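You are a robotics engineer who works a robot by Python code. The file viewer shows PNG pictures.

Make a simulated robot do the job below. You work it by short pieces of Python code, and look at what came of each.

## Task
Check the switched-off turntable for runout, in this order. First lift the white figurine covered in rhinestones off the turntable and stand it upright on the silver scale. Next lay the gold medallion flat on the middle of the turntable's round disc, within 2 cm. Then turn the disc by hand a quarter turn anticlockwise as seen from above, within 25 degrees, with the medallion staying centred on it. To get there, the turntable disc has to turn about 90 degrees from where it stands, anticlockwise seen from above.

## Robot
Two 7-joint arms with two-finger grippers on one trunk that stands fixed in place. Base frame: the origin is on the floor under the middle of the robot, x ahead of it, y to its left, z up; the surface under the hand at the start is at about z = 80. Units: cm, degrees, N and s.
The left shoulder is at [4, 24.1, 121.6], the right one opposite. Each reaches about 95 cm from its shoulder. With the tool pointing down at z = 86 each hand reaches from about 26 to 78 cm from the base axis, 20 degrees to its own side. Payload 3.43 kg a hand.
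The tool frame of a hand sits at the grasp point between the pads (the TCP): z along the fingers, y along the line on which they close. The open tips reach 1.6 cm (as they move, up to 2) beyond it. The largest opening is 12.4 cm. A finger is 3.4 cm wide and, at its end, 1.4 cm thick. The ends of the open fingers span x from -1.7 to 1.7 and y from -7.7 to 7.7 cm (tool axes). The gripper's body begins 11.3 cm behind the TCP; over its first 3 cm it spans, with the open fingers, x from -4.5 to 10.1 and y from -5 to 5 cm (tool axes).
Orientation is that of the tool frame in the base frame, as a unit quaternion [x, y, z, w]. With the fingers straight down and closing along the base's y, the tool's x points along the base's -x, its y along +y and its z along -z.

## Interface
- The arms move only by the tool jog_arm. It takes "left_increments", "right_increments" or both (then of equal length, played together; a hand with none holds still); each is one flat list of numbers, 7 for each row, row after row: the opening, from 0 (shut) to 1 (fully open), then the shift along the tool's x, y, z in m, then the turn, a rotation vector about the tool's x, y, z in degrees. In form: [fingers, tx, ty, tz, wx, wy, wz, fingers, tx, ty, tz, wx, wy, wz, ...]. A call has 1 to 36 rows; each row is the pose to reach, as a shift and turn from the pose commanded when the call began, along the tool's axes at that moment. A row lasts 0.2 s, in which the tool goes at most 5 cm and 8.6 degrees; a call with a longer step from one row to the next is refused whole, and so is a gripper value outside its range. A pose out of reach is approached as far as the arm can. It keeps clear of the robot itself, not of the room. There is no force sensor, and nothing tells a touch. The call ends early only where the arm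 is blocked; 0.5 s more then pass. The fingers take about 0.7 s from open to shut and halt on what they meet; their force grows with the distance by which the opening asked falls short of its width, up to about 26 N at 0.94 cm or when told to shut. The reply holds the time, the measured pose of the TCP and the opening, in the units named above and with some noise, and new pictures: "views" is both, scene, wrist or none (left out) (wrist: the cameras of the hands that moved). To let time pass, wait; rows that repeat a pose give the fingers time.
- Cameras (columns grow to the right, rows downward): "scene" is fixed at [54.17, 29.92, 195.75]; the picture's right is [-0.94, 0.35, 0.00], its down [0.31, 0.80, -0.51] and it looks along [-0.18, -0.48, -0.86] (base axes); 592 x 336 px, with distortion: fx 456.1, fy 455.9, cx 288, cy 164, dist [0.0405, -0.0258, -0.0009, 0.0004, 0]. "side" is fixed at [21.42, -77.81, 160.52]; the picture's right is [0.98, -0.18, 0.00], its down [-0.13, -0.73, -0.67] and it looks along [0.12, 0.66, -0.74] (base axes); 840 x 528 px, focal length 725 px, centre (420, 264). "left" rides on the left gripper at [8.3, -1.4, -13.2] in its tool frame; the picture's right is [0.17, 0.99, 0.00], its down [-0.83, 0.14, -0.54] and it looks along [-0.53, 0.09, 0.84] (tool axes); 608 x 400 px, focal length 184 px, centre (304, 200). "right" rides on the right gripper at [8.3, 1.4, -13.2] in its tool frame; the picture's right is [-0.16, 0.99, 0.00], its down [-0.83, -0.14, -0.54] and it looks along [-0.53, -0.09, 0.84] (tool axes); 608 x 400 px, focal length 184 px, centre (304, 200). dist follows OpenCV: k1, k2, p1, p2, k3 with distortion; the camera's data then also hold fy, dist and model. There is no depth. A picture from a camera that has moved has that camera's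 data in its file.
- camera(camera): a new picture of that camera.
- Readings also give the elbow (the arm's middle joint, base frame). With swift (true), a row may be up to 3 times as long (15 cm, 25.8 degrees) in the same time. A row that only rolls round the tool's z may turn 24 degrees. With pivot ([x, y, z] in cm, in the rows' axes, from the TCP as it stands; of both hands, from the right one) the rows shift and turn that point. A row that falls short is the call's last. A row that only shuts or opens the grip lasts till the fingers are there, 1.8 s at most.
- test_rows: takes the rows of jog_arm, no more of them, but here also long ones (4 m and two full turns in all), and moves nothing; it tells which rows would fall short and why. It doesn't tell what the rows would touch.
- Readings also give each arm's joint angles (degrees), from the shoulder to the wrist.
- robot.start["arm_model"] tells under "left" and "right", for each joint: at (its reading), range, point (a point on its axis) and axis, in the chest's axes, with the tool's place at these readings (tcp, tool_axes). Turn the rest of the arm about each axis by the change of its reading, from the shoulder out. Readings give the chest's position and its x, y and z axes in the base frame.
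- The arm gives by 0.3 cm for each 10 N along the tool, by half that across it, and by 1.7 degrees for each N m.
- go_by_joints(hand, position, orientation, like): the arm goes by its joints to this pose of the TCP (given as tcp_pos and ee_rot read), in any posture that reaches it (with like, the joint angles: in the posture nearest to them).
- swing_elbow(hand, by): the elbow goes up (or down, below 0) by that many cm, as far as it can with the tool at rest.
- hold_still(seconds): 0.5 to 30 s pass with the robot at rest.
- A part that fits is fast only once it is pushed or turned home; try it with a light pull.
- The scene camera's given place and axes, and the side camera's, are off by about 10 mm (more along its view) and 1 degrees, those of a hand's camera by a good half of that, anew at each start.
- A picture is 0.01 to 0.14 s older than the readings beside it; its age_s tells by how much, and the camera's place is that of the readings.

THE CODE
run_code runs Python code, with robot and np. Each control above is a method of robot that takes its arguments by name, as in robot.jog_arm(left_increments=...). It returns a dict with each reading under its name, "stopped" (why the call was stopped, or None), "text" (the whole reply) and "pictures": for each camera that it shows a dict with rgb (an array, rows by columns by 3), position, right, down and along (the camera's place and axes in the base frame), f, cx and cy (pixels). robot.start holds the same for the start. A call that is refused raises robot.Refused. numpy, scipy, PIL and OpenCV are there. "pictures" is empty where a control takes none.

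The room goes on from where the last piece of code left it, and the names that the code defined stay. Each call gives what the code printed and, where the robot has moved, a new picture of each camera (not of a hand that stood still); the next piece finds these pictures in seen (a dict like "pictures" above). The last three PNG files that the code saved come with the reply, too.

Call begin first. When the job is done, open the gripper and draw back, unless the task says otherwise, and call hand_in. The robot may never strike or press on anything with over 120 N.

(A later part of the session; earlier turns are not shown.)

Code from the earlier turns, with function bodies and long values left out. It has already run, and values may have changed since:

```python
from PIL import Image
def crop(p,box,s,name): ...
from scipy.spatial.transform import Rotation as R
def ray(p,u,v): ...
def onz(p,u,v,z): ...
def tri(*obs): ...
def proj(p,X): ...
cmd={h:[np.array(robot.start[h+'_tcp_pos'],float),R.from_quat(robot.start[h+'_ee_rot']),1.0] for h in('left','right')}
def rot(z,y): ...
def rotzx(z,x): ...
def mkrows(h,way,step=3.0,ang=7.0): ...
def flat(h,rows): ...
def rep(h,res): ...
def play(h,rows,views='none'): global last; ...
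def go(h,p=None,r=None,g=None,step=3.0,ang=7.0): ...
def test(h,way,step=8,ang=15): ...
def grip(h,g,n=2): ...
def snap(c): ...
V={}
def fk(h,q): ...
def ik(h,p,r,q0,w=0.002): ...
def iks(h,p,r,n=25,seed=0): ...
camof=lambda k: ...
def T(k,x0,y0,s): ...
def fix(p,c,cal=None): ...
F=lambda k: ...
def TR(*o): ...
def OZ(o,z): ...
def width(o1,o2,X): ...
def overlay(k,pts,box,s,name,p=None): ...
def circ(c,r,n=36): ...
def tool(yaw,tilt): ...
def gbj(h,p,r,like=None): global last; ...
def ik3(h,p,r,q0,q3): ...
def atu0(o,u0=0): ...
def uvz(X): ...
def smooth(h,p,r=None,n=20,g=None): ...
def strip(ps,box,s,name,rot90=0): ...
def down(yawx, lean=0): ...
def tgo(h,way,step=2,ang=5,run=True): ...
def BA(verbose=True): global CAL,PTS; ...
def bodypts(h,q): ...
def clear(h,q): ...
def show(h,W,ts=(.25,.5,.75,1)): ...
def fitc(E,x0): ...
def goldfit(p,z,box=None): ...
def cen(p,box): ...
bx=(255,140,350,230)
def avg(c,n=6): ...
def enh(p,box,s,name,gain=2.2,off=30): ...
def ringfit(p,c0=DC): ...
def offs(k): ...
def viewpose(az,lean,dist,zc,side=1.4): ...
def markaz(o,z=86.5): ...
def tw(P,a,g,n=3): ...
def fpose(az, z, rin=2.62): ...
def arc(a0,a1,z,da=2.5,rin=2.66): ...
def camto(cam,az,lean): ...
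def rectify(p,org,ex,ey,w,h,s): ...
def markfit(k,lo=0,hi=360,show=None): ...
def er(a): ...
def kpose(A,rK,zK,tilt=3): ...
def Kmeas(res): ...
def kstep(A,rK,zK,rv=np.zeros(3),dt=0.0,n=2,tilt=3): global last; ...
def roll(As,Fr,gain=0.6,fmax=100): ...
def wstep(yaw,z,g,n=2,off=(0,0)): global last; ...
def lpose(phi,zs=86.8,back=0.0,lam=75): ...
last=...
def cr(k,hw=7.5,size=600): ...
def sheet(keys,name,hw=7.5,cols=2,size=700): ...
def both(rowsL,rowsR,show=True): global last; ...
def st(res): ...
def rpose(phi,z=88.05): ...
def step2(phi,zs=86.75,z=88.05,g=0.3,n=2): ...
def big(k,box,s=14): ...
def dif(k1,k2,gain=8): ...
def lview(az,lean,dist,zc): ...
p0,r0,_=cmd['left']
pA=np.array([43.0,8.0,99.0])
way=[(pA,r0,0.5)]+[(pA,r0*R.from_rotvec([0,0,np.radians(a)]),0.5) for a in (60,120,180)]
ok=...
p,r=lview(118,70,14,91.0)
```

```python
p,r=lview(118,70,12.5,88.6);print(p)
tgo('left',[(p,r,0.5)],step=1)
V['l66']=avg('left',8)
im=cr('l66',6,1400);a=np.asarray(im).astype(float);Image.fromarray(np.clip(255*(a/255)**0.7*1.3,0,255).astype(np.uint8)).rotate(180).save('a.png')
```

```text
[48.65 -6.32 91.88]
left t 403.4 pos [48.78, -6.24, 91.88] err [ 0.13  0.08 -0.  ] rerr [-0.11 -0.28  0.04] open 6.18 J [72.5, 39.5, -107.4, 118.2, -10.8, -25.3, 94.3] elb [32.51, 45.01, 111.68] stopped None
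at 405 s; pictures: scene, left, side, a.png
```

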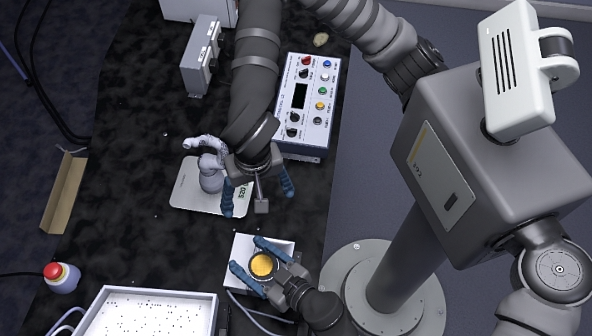

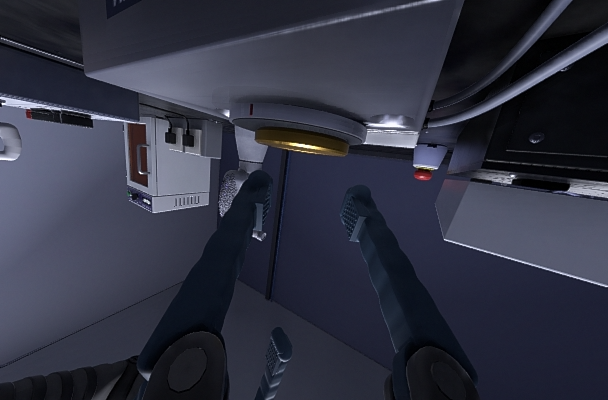

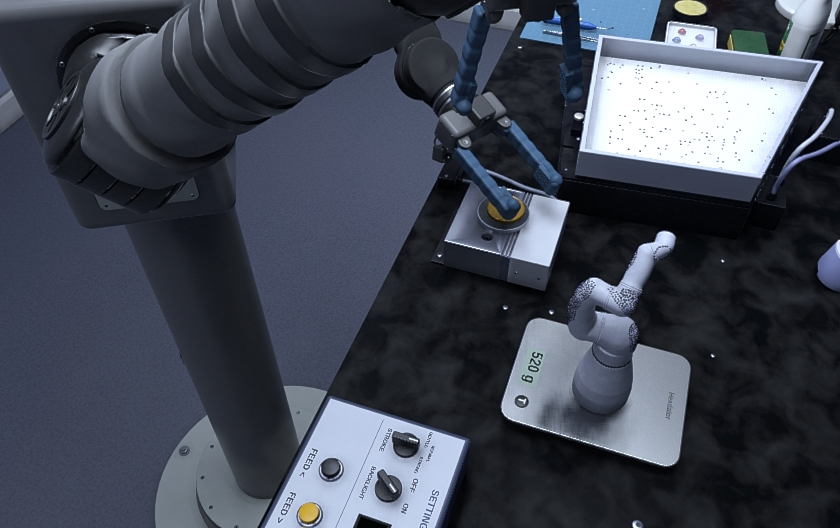

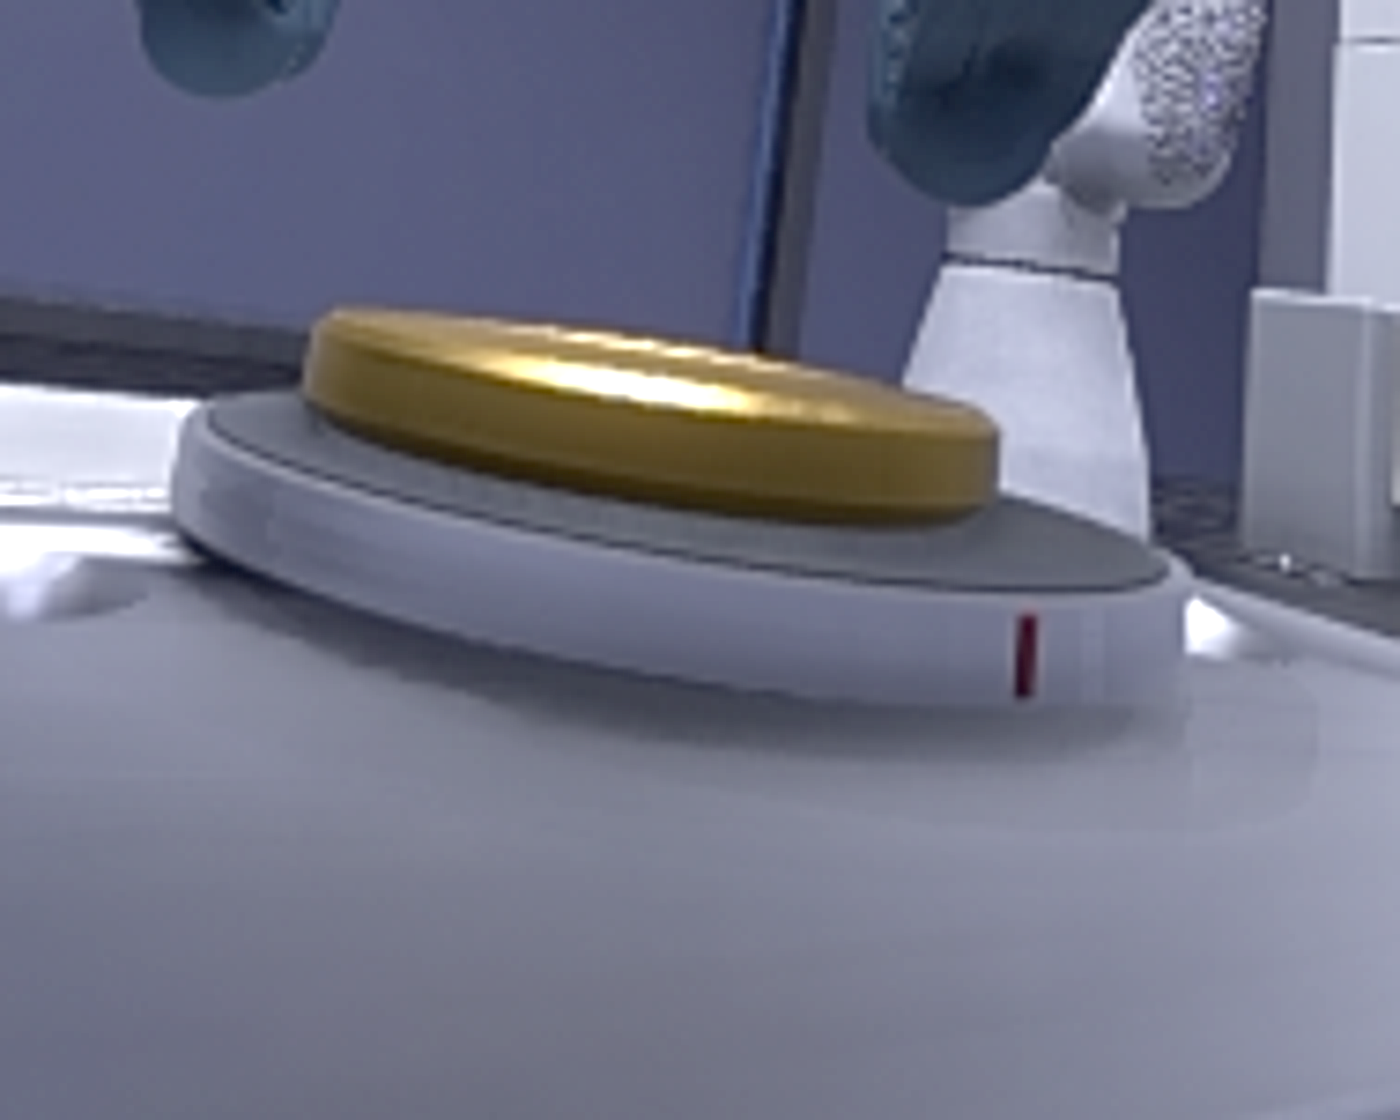

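```python
p,r=lview(118,70,14,92.0)
tgo('left',[(p,r,0.5),(np.array([40.,14.,103.]),r,0.5)])
q0=np.array(last['right_joint angles'])
for P_,yw in [((58,-12,106),0),((64,-16,97),-30)]:
    q,e=ik('right',np.array(P_,float),down(yw,0),q0);q0=q;print(q.round(0),e,fk('right',q)[2][[3,5]].round(0))
tgo('right',[(np.array([50.,-11,110]),down(45,0),0.3),(np.array([58.,-12,106]),down(0,0),0.3),(np.array([63.,-15,100]),down(-30,0),0.3)],run=False)
```

```text
left t 409.8 pos [40.06, 14.0, 102.95] err [ 0.06  0.   -0.05] rerr [-0.01  0.03  0.15] open 6.18 J [10.9, 80.4, -29.4, 141.7, 94.6, -20.0, -16.0] elb [8.01, 60.05, 114.41] stopped None
[ 124.   19. -130.   84.  -77.   84.   23.] 0.0008592386608771117 [[ 34. -34. 140.]
 [ 58. -12. 131.]]
[ 113.   17. -134.   71.  -76.   78.   45.] 0.0002716482735970945 [[ 38. -33. 133.]
 [ 64. -16. 122.]]
ok
at 410 s; pictures: scene, left, side
```

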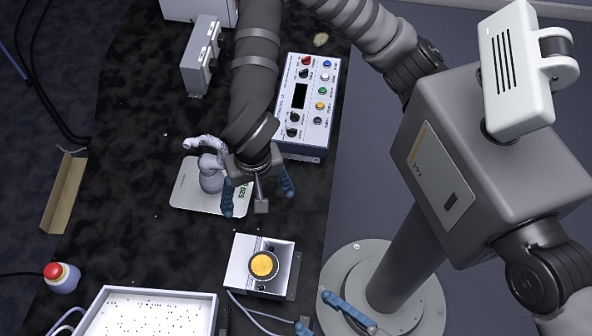

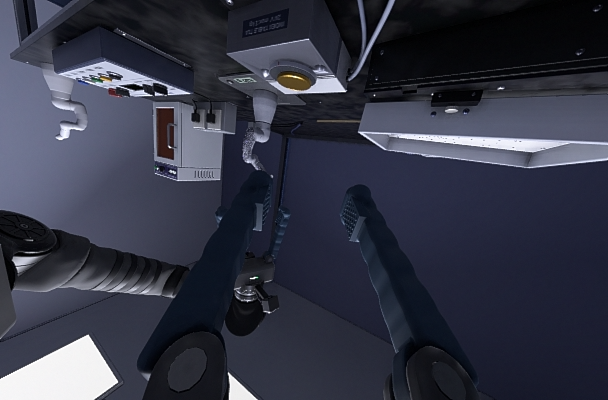

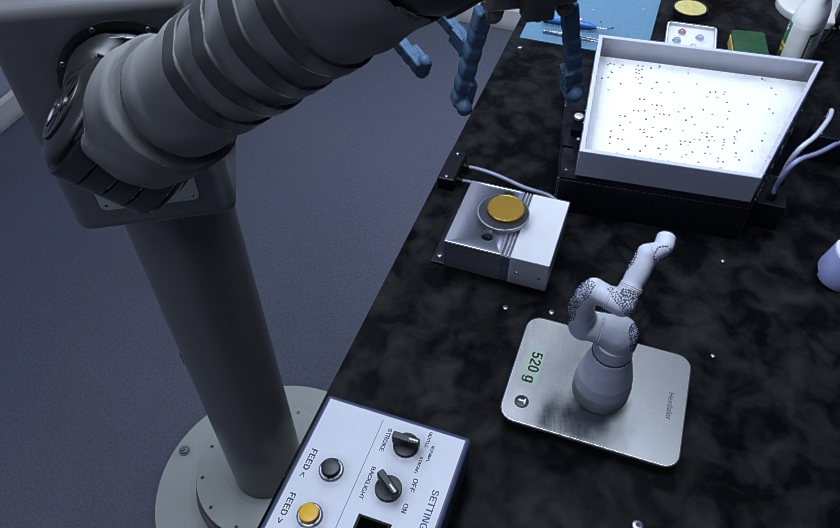

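```python
tgo('right',[(np.array([50.,-11,110]),down(45,0),0.3),(np.array([58.,-12,106]),down(0,0),0.3),(np.array([63.,-15,100]),down(-30,0),0.3)])
V['r67']=avg('right',6);sheet(['r67'],'a.png',hw=14,cols=1,size=1200)
```

```text
right t 415.1 pos [62.91, -15.09, 100.02] err [-0.09 -0.09  0.02] rerr [ 0.11 -0.03 -0.13] open 3.68 J [113.3, 19.7, -127.1, 73.5, -83.6, 84.3, 47.0] elb [37.15, -34.27, 133.68] stopped None
at 416 s; pictures: scene, right, side, a.png
```

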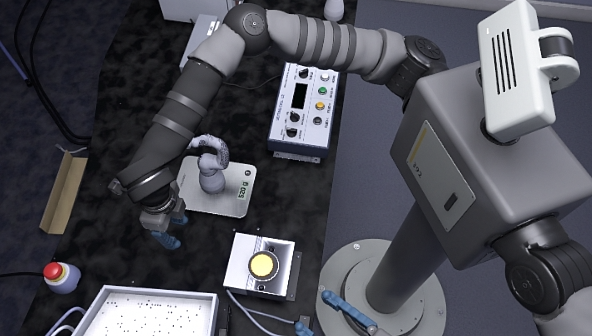

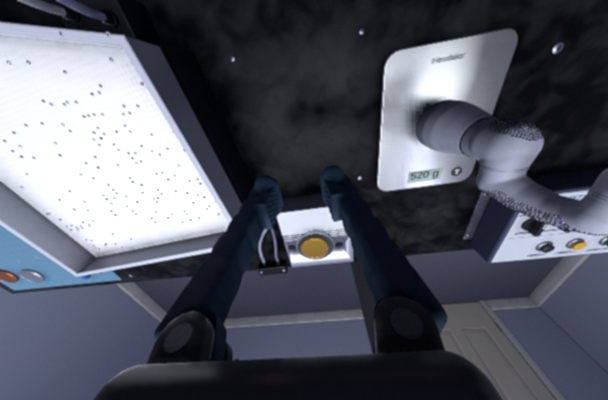

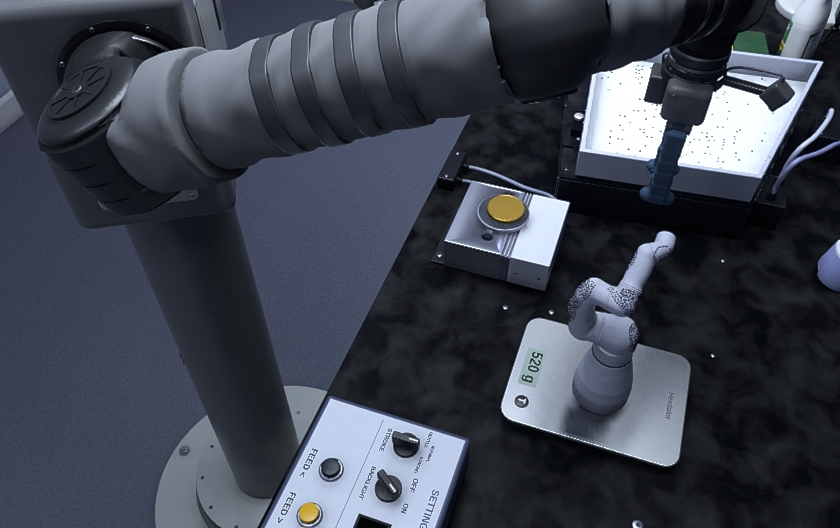

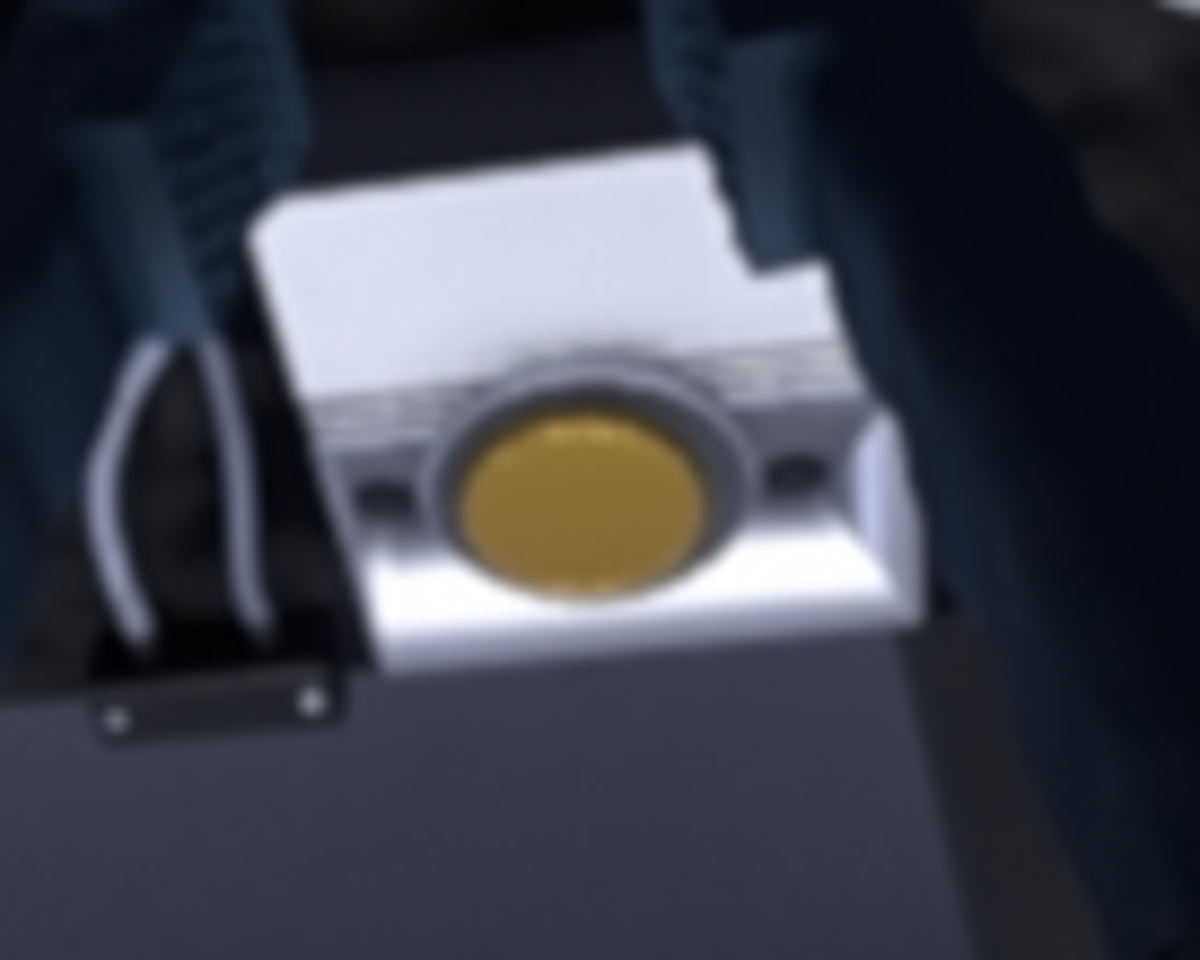

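```python
grip('right',1.0,3)
V['r68']=avg('right',8)
im=cr('r68',16,1200);a=np.asarray(im).astype(float);Image.fromarray(np.clip(255*(a/255)**0.55,0,255).astype(np.uint8)).rotate(180).save('a.png')
V['s68']=avg('scene',8);crop(V['s68'],(255,45,355,170),9,'b.png')
# stored pictures nearest to the panel
PP=np.array([33,-52,88.])
for k,p in V.items():
    d=PP-np.array(p['position']);z=d@p['along']
    if z>0:
        u=p['cx']+p['f']*(d@p['right'])/z;v=p['cy']+p['f']*(d@p['down'])/z
        if 0<u<608 and 0<v<400 and p['f']/z>6 and k[0]!='d': print(k,round(u),round(v),round(p['f']/z,1),round(np.linalg.norm(d)))
```

```text
right t 417.7 pos [62.9, -15.08, 100.02] err [-0.1  -0.08  0.02] rerr [ 0.08 -0.14 -0.02] open 12.41 J [113.4, 19.8, -127.1, 73.7, -83.7, 84.2, 47.1] elb [37.38, -34.24, 133.83] stopped None
r17 426 271 6.7 35
r18 502 239 7.3 37
r21 587 245 10.7 32
r36 44 332 6.2 56
r46 25 236 6.0 56
at 421 s; pictures: scene, right, side, a.png, b.png
```

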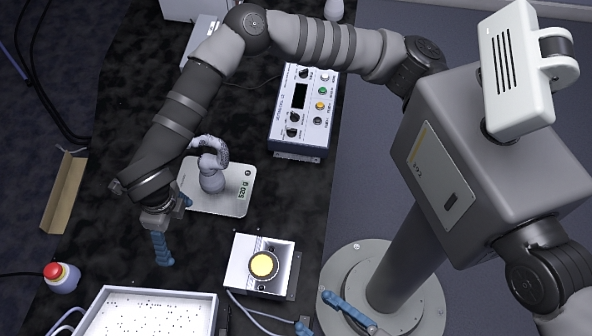

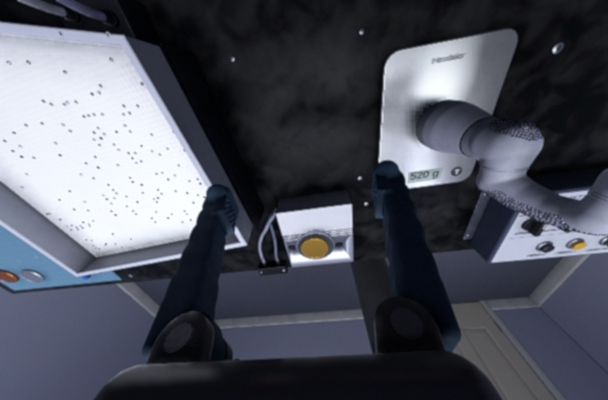

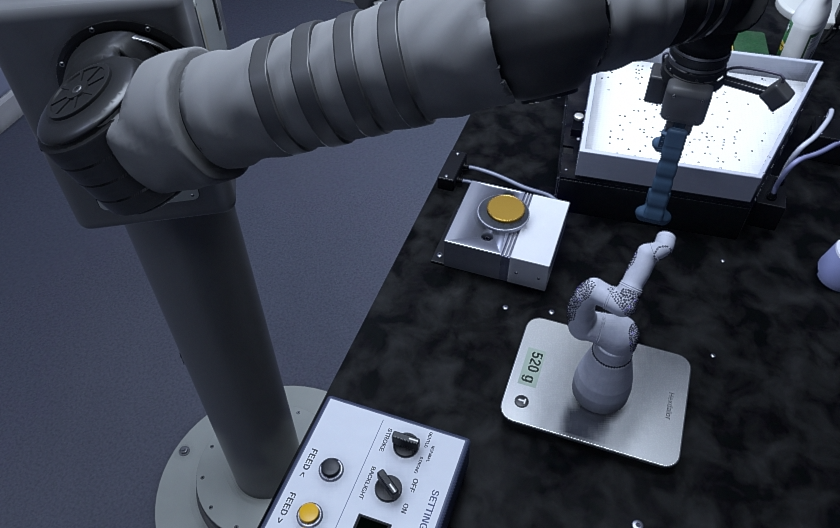

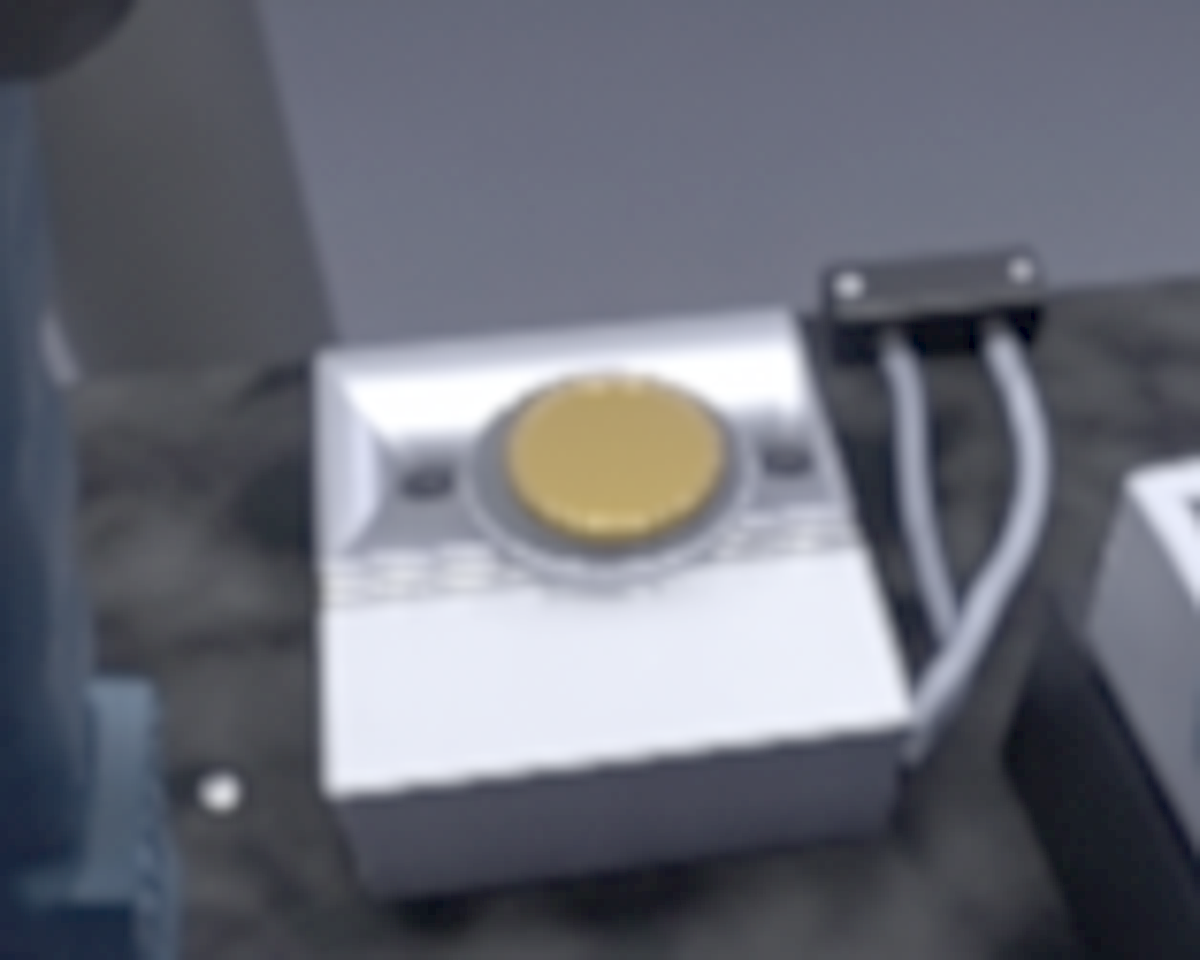

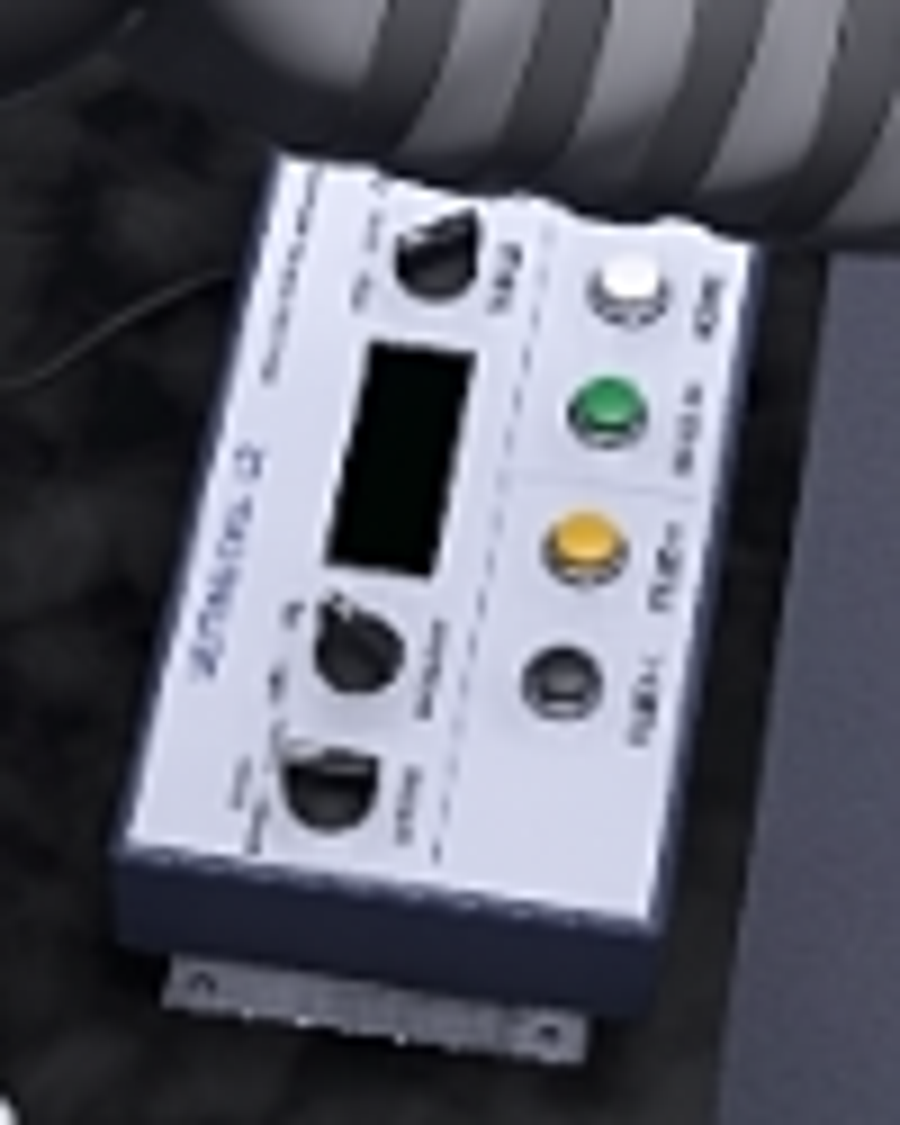

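```python
tgo('right',[(np.array([58.,-12,106]),down(0,0),0.6),(np.array([48.,-10,112]),down(13,0),0.6)])
qa=np.array(last['left_joint angles'],float)
pB=np.array([41.,14.,106.]);rB=lpose(103)[1]
qb,e=ik('left',pB,rB,np.array([28.6,62.7,-55.5,118.9,-58.9,31.9,-85.1]));print(qb.round(0),e)
for t in np.linspace(0,1,9):
    p_,r_,pts=fk('left',qa+(qb-qa)*t);print(p_.round(0),'cam',(p_+r_.apply([9,-1.4,-13])).round(0),'wr',pts[5].round(0),'elb',pts[3].round(0))
```

```text
right t 423.7 pos [47.84, -9.94, 111.94] err [-0.16  0.06 -0.06] rerr [ 0.23  0.03 -0.03] open 7.41 J [130.7, 26.4, -118.6, 103.0, -82.8, 90.8, 23.3] elb [30.96, -38.08, 142.79] stopped None
[ 34.  78. -46. 130. -49.  36. -79.] 0.00027110186515780227
[ 40.  14. 103.] cam [32. 27. 99.] wr [ 29.  34. 111.] elb [  8.  60. 115.]
[ 43.  15. 105.] cam [ 37.  29. 100.] wr [ 30.  35. 111.] elb [  8.  60. 114.]
[ 46.  16. 108.] cam [ 42.  30. 103.] wr [ 31.  35. 111.] elb [  9.  60. 114.]
[ 46.  16. 110.] cam [ 45.  31. 107.] wr [ 32.  35. 111.] elb [  9.  60. 114.]
[ 46.  15. 112.] cam [ 46.  31. 111.] wr [ 32.  36. 112.] elb [ 10.  60. 114.]
[ 45.  14. 113.] cam [ 46.  30. 115.] wr [ 33.  36. 112.] elb [ 10.  60. 115.]
[ 43.  14. 112.] cam [ 45.  28. 118.] wr [ 34.  36. 112.] elb [ 10.  60. 115.]
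[ 42.  13. 110.] cam [ 43.  26. 119.] wr [ 35.  37. 112.] elb [ 11.  60. 115.]
[ 41.  14. 106.] cam [ 40.  24. 118.] wr [ 36.  37. 112.] elb [ 11.  60. 115.]
at 424 s; pictures: scene, right, side
```

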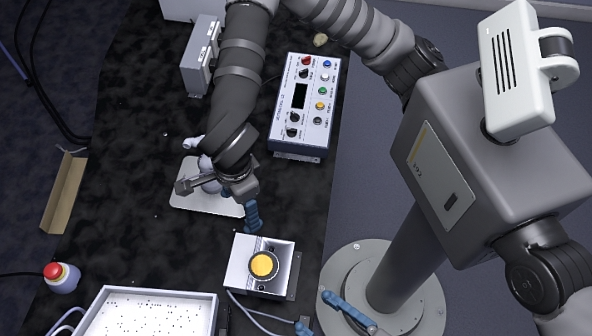

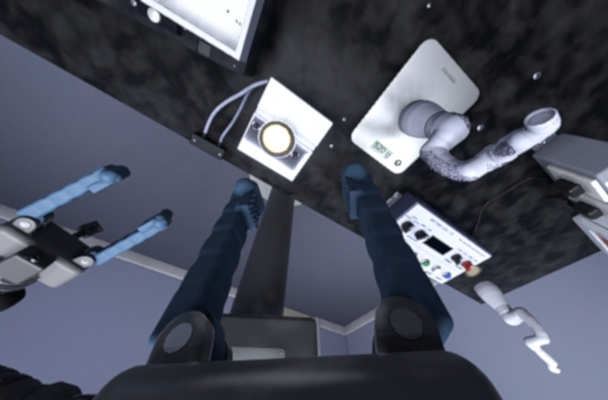

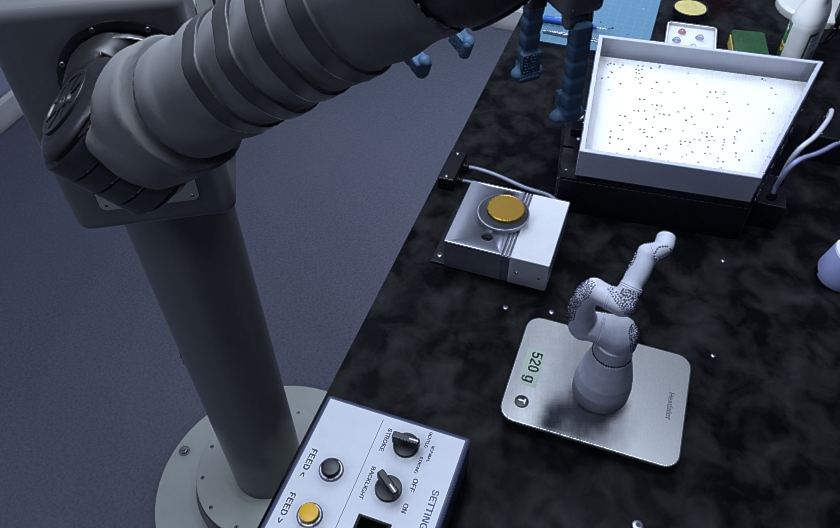

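```python
gbj('left',pB,rB,qb)
import linecache
ks=[k for k in linecache.cache if k.startswith('code')];ks.sort(key=lambda k:int(k[4:]))
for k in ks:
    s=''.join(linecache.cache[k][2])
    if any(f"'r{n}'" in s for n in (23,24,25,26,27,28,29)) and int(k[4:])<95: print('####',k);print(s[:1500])
```

```text
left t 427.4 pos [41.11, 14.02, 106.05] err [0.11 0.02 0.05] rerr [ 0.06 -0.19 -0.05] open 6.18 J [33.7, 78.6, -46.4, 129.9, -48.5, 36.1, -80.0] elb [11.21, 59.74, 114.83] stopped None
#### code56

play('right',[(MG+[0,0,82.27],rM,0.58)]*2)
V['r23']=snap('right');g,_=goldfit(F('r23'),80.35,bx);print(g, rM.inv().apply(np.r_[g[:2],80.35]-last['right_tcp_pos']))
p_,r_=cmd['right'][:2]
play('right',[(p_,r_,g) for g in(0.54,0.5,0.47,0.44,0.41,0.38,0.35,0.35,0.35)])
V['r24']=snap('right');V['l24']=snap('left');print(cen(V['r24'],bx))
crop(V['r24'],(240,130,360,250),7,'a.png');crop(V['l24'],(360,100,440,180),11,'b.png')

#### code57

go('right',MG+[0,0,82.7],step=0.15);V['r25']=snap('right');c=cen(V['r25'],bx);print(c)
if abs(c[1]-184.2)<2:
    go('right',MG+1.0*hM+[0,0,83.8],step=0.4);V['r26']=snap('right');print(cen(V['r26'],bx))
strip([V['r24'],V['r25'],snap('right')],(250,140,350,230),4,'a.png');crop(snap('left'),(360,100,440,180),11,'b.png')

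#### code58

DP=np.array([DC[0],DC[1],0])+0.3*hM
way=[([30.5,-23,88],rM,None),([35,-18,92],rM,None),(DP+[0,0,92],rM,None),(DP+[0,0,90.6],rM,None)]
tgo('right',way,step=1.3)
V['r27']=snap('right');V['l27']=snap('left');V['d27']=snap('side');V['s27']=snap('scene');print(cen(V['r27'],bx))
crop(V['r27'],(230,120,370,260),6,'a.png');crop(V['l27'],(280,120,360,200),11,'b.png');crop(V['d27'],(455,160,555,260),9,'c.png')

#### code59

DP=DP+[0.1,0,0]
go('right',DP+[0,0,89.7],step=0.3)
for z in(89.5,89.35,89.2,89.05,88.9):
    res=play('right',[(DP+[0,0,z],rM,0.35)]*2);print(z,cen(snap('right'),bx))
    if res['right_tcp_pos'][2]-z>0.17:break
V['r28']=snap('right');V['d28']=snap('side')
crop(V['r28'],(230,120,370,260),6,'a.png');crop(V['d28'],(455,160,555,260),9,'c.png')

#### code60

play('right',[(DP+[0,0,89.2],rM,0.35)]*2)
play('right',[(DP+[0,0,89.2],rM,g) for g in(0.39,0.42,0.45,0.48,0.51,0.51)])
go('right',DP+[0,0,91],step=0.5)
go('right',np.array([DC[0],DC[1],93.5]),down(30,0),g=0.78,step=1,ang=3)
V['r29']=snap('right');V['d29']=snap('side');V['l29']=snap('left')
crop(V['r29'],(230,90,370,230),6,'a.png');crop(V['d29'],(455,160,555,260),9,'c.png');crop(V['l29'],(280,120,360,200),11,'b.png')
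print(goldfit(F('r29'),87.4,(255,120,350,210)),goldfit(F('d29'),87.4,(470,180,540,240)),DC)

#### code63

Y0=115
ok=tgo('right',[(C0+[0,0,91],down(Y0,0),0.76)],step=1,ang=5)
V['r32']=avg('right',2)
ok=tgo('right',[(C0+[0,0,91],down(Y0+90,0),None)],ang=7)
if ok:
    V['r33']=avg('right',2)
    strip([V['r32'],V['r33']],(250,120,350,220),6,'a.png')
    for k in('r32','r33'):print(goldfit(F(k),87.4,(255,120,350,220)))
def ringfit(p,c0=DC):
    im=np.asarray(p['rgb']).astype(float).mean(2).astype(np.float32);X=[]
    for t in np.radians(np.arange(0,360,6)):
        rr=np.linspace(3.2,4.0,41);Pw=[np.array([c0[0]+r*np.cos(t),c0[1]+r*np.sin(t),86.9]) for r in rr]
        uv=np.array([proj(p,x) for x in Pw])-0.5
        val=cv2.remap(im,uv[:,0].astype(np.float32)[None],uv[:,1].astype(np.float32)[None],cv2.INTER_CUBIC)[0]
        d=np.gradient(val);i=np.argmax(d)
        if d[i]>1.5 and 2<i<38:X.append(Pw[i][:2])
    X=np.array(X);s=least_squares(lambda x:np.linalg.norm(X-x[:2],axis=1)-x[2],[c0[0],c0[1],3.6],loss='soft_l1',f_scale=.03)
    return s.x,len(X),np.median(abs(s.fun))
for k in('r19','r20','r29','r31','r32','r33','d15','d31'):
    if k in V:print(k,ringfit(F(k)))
at 427 s; pictures: scene, left, side
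```

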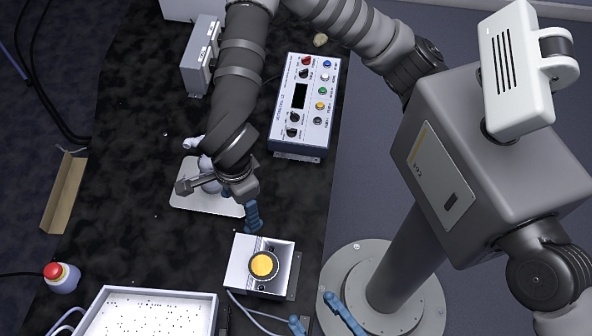

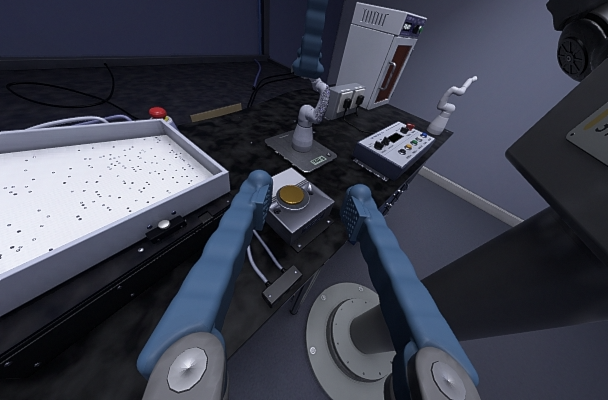

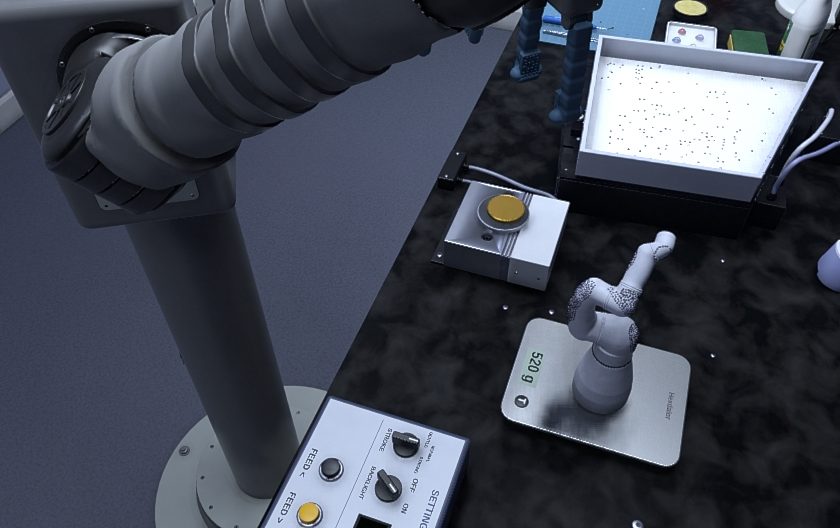

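```python
MC=np.array([46.3,-4.57,0])
tgo('right',[(MC+[0,0,100],down(10,0),0.56),(MC+[0,0,91],down(10,0),0.56)])
V['r69']=avg('right',4)
g,_=goldfit(F('r69'),87.4,bx);print(g,ringfit(F('r69'))[0])
p2,r2=lpose(100,92,13);p1,r1=lpose(100,88.0,0.2)
tgo('left',[(p2,r2,0.75),(p1,r1,0.75)])
V['r70']=avg('right',2);V['l70']=avg('left',2);sheet(['r70','l70'],'a.png',hw=9)
```

```text
right t 430.2 pos [46.23, -4.61, 90.84] err [-0.07 -0.04 -0.16] rerr [-0.13  0.22  0.21] open 6.87 J [109.9, 16.8, -124.3, 106.0, -95.9, 69.1, 50.4] elb [38.48, -32.27, 132.18] stopped None
[46.36 -4.49  2.84] [46.15 -4.48  3.64]
left t 434.0 pos [45.7, -3.56, 89.42] err [-0.2  -0.13  0.16] rerr [-0.17 -0.03  0.24] open 9.27 J [39.1, 43.4, -68.9, 108.7, -74.8, 25.9, -70.3] elb [23.09, 47.19, 100.07] stopped None
at 434 s; pictures: scene, right, left, side, a.png
```

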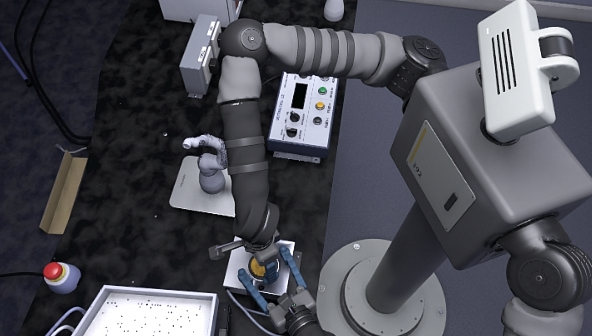

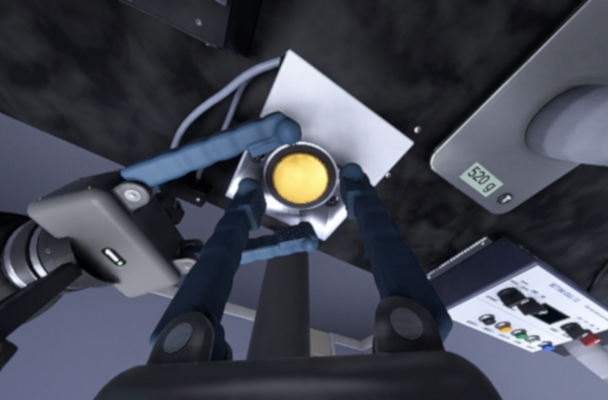

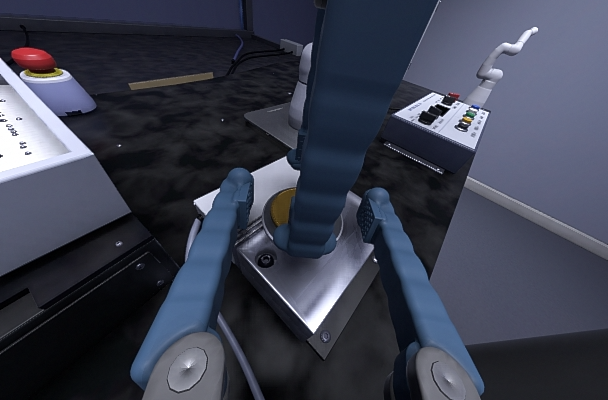

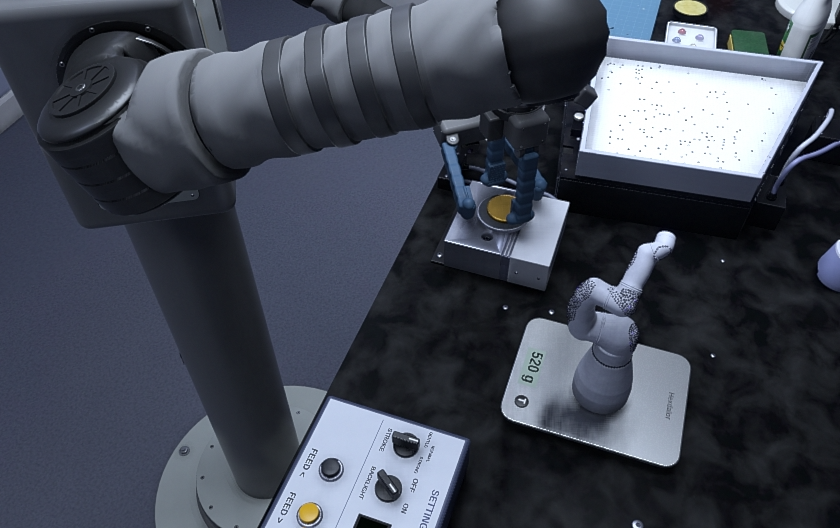

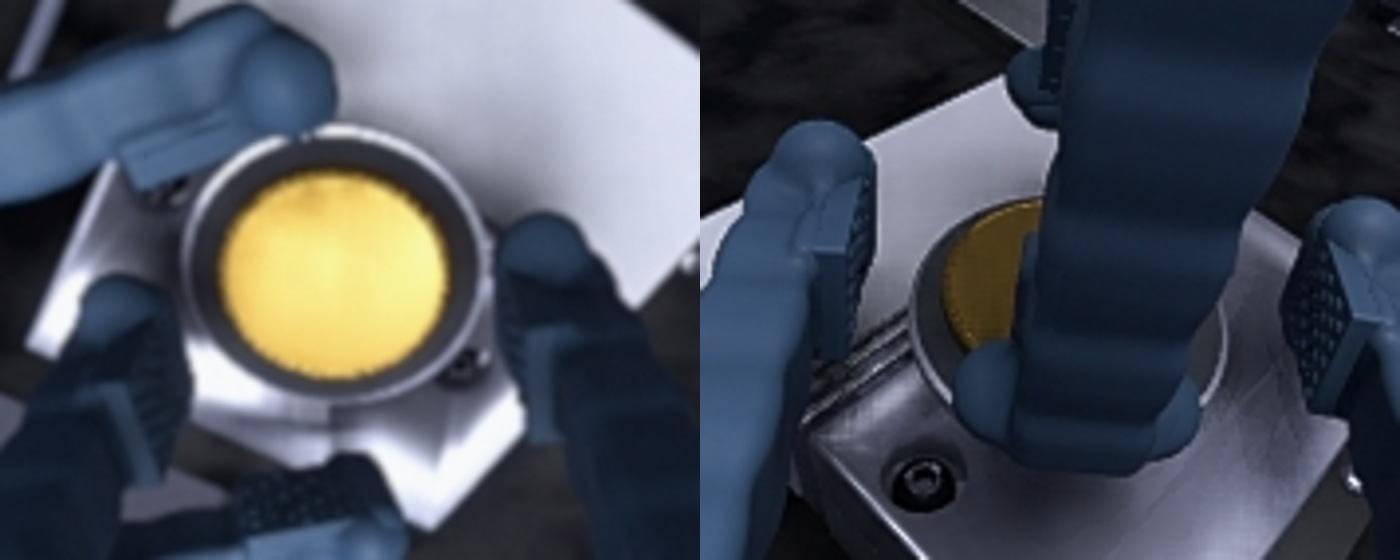

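```python
rR=down(10,0)
go('right',MC+[0,0,89.5],rR,0.53,step=0.5)
for z in (89.25,89.05):
    play('right',[(MC+[0,0,z],rR,0.53)]*2)
play('right',[(MC+[0,0,89.05],rR,g) for g in(0.5,0.47,0.44,0.41,0.38,0.35,0.35,0.35)])
V['l71']=avg('left',2);V['d71']=avg('side',2)
go('right',MC+[0,0,89.6],step=0.15)
V['l72']=avg('left',2);V['d72']=avg('side',2)
sheet(['l71','l72','d71','d72'],'a.png',hw=7)
```

```text
right t 435.0 pos [46.49, -4.51, 89.42] err [ 0.19  0.06 -0.08] rerr [-0.13  0.22  0.21] open 6.61 J [108.4, 16.4, -125.0, 105.4, -97.1, 68.0, 51.2] elb [38.44, -32.09, 131.06] stopped None
right t 435.6 pos [46.28, -4.49, 89.3] err [-0.02  0.08  0.05] rerr [-0.13  0.22  0.21] open 6.61 J [108.1, 16.2, -125.0, 105.2, -97.2, 67.9, 51.3] elb [38.79, -31.77, 131.17] stopped None
right t 436.1 pos [46.38, -4.59, 88.92] err [ 0.08 -0.02 -0.13] rerr [-0.13  0.22  0.21] open 6.61 J [108.0, 16.3, -125.2, 105.3, -97.4, 67.7, 51.5] elb [38.97, -32.04, 130.88] stopped None
right t 438.5 pos [46.35, -4.63, 88.89] err [ 0.05 -0.06 -0.16] rerr [ 0.22  0.13 -0.13] open 5.4 J [107.9, 16.7, -125.1, 105.6, -97.6, 67.4, 52.1] elb [38.77, -32.25, 130.67] stopped None
right t 439.8 pos [46.42, -4.59, 89.46] err [ 0.12 -0.02 -0.14] rerr [ 0.22  0.13 -0.02] open 5.4 J [108.4, 16.8, -124.8, 105.8, -97.2, 67.8, 51.7] elb [38.7, -32.27, 131.33] stopped None
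at 440 s; pictures: scene, right, side, a.png
```

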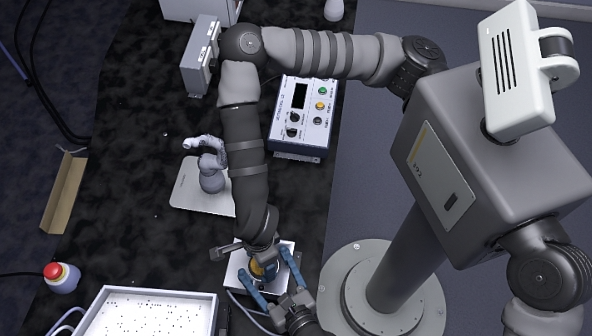

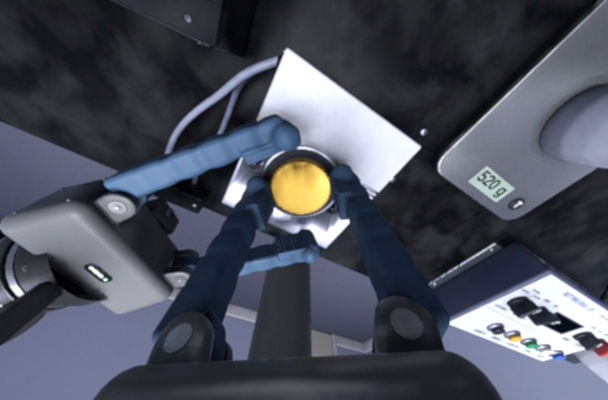

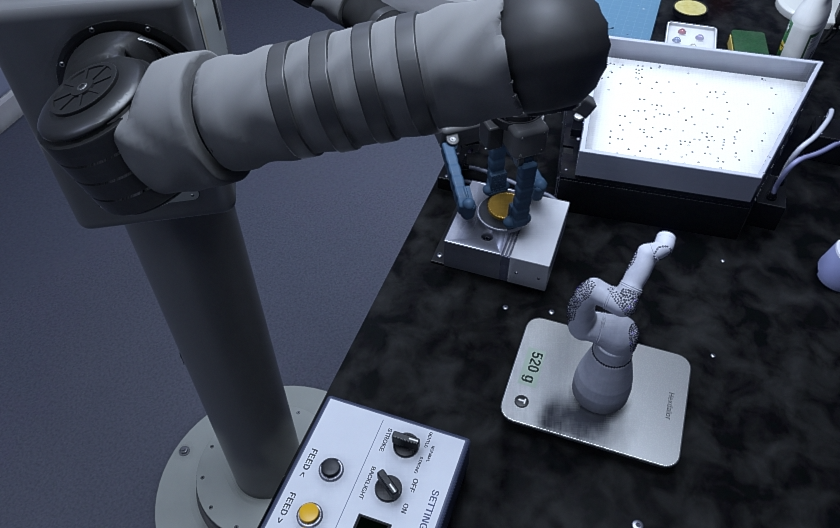

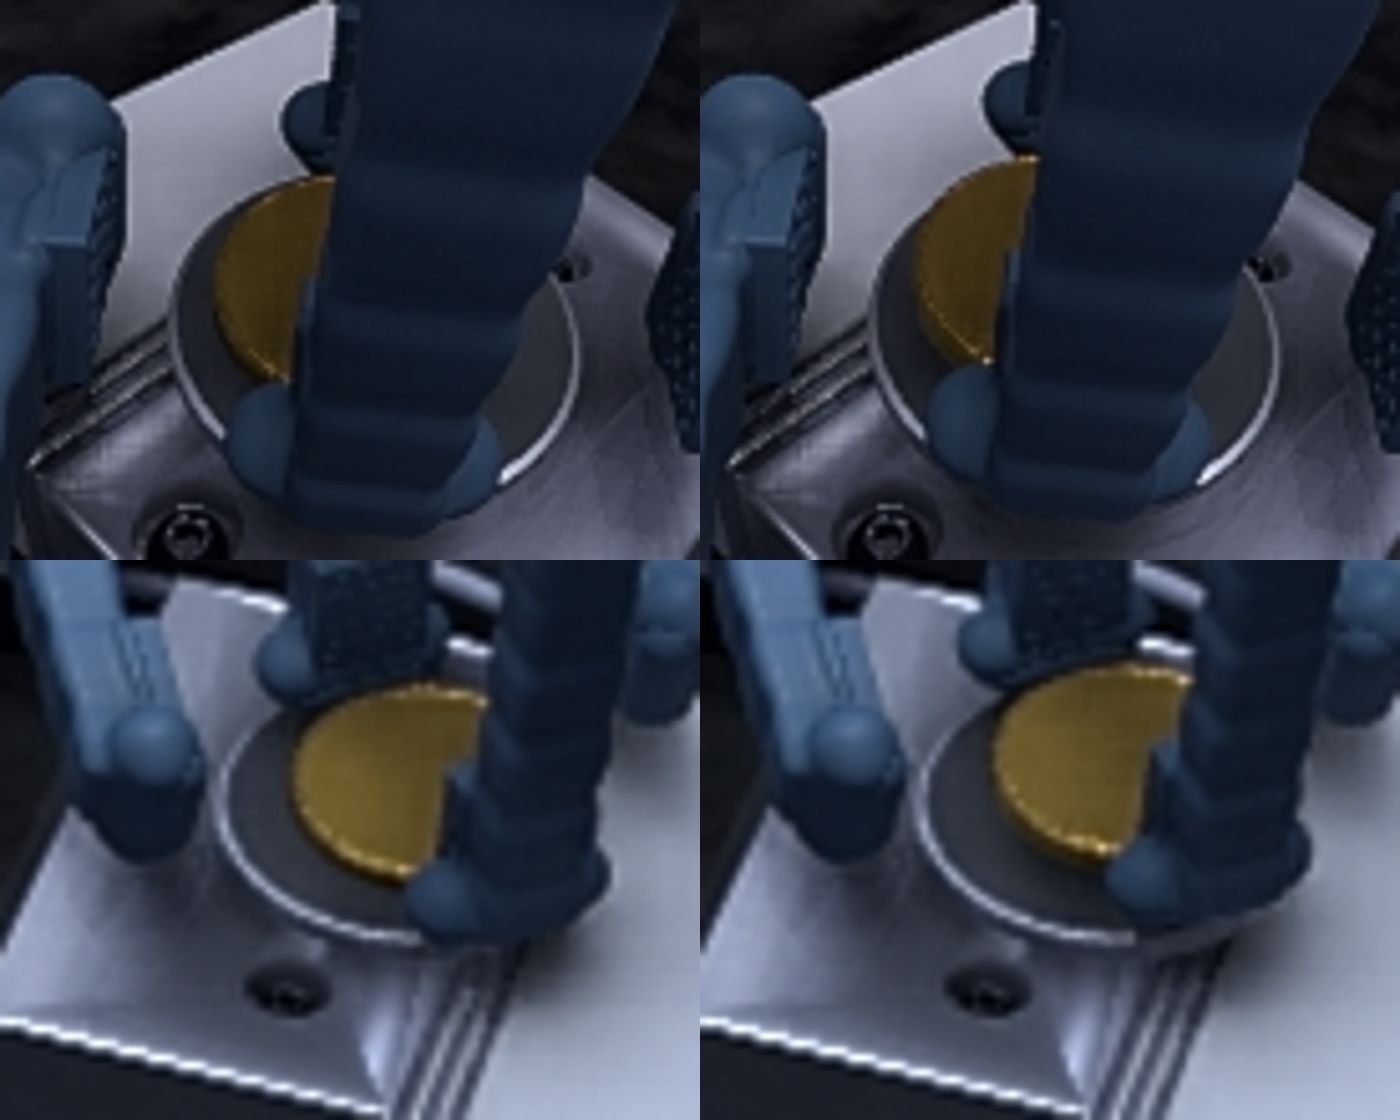

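```python
def lstep(phi,zs,g,back=0.2,n=2):
    global last
    p,r=lpose(phi,zs,back);res=robot.jog_arm(left_increments=flat('left',[(p,r,g)]*n));last=res;cmd['left']=[p,r,g]
    print('phi %.1f'%phi,end=' ');st(res)
    if res['stopped']: raise RuntimeError(res['text'])
    return res
lstep(100,87.2,0.75);lstep(100,86.7,0.75)
for g in (0.68,0.62,0.55): lstep(100,86.7,g,n=3)
V['l73']=avg('left',4);V['d73']=avg('side',4)
for phi in (101,102,103,104,105): lstep(phi,86.7,0.55)
V['l74']=avg('left',4);V['d74']=avg('side',4)
sheet(['l73','l74','d73','d74'],'a.png',hw=7)
```

```text
phi 100.0 t 440.5 | l e [-0.18 -0.11  0.09] w [-0.  -0.2  0.1] o 9.27 | r e [ 0.    0.04 -0.04] w [ 0.2  0.1 -0.1] o 5.40
phi 100.0 t 441.2 | l e [-0.14 -0.23  0.13] w [-0.2 -0.1  0.1] o 9.27 | r e [ 0.    0.04 -0.05] w [ 0.2  0.1 -0.1] o 5.40
phi 100.0 t 442.1 | l e [-0.14 -0.23  0.12] w [-0.1 -0.   0.1] o 8.50 | r e [ 0.    0.04 -0.05] w [ 0.2  0.1 -0.1] o 5.40
phi 100.0 t 443.3 | l e [-0.1  -0.22  0.13] w [-0.1 -0.1  0.2] o 7.68 | r e [ 0.    0.04 -0.05] w [ 0.2  0.1 -0.1] o 5.40
phi 100.0 t 444.5 | l e [-0.1  -0.21  0.12] w [-0.1 -0.2  0.2] o 7.68 | r e [ 0.01  0.03 -0.05] w [ 0.2  0.1 -0.1] o 5.40
phi 101.0 t 446.1 | l e [-0.08 -0.23  0.12] w [-0.  -0.1 -0.8] o 7.68 | r e [ 0.01  0.04 -0.05] w [ 0.2  0.1 -0.1] o 5.40
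phi 102.0 t 446.6 | l e [-0.06 -0.27  0.13] w [-0.1 -0.2 -1. ] o 7.68 | r e [ 0.01  0.03 -0.06] w [ 0.2  0.1 -0.1] o 5.40
phi 103.0 t 447.2 | l e [-0.03 -0.12  0.18] w [-0.1 -0.2 -1.3] o 7.68 | r e [ 0.02  0.02 -0.06] w [ 0.2  0.1 -0.1] o 5.40
phi 104.0 t 448.0 | l e [-0.02 -0.13  0.18] w [-0.  -0.2 -1.5] o 7.62 | r e [ 0.03  0.03 -0.07] w [ 0.2  0.1 -0.1] o 5.40
phi 105.0 t 448.6 | l e [ 0.11 -0.18  0.05] w [ 0.1 -0.2 -1.4] o 7.62 | r e [ 0.08 -0.08 -0.09] w [ 0.2  0.1 -0.1] o 5.40
at 450 s; pictures: scene, left, side, a.png
```

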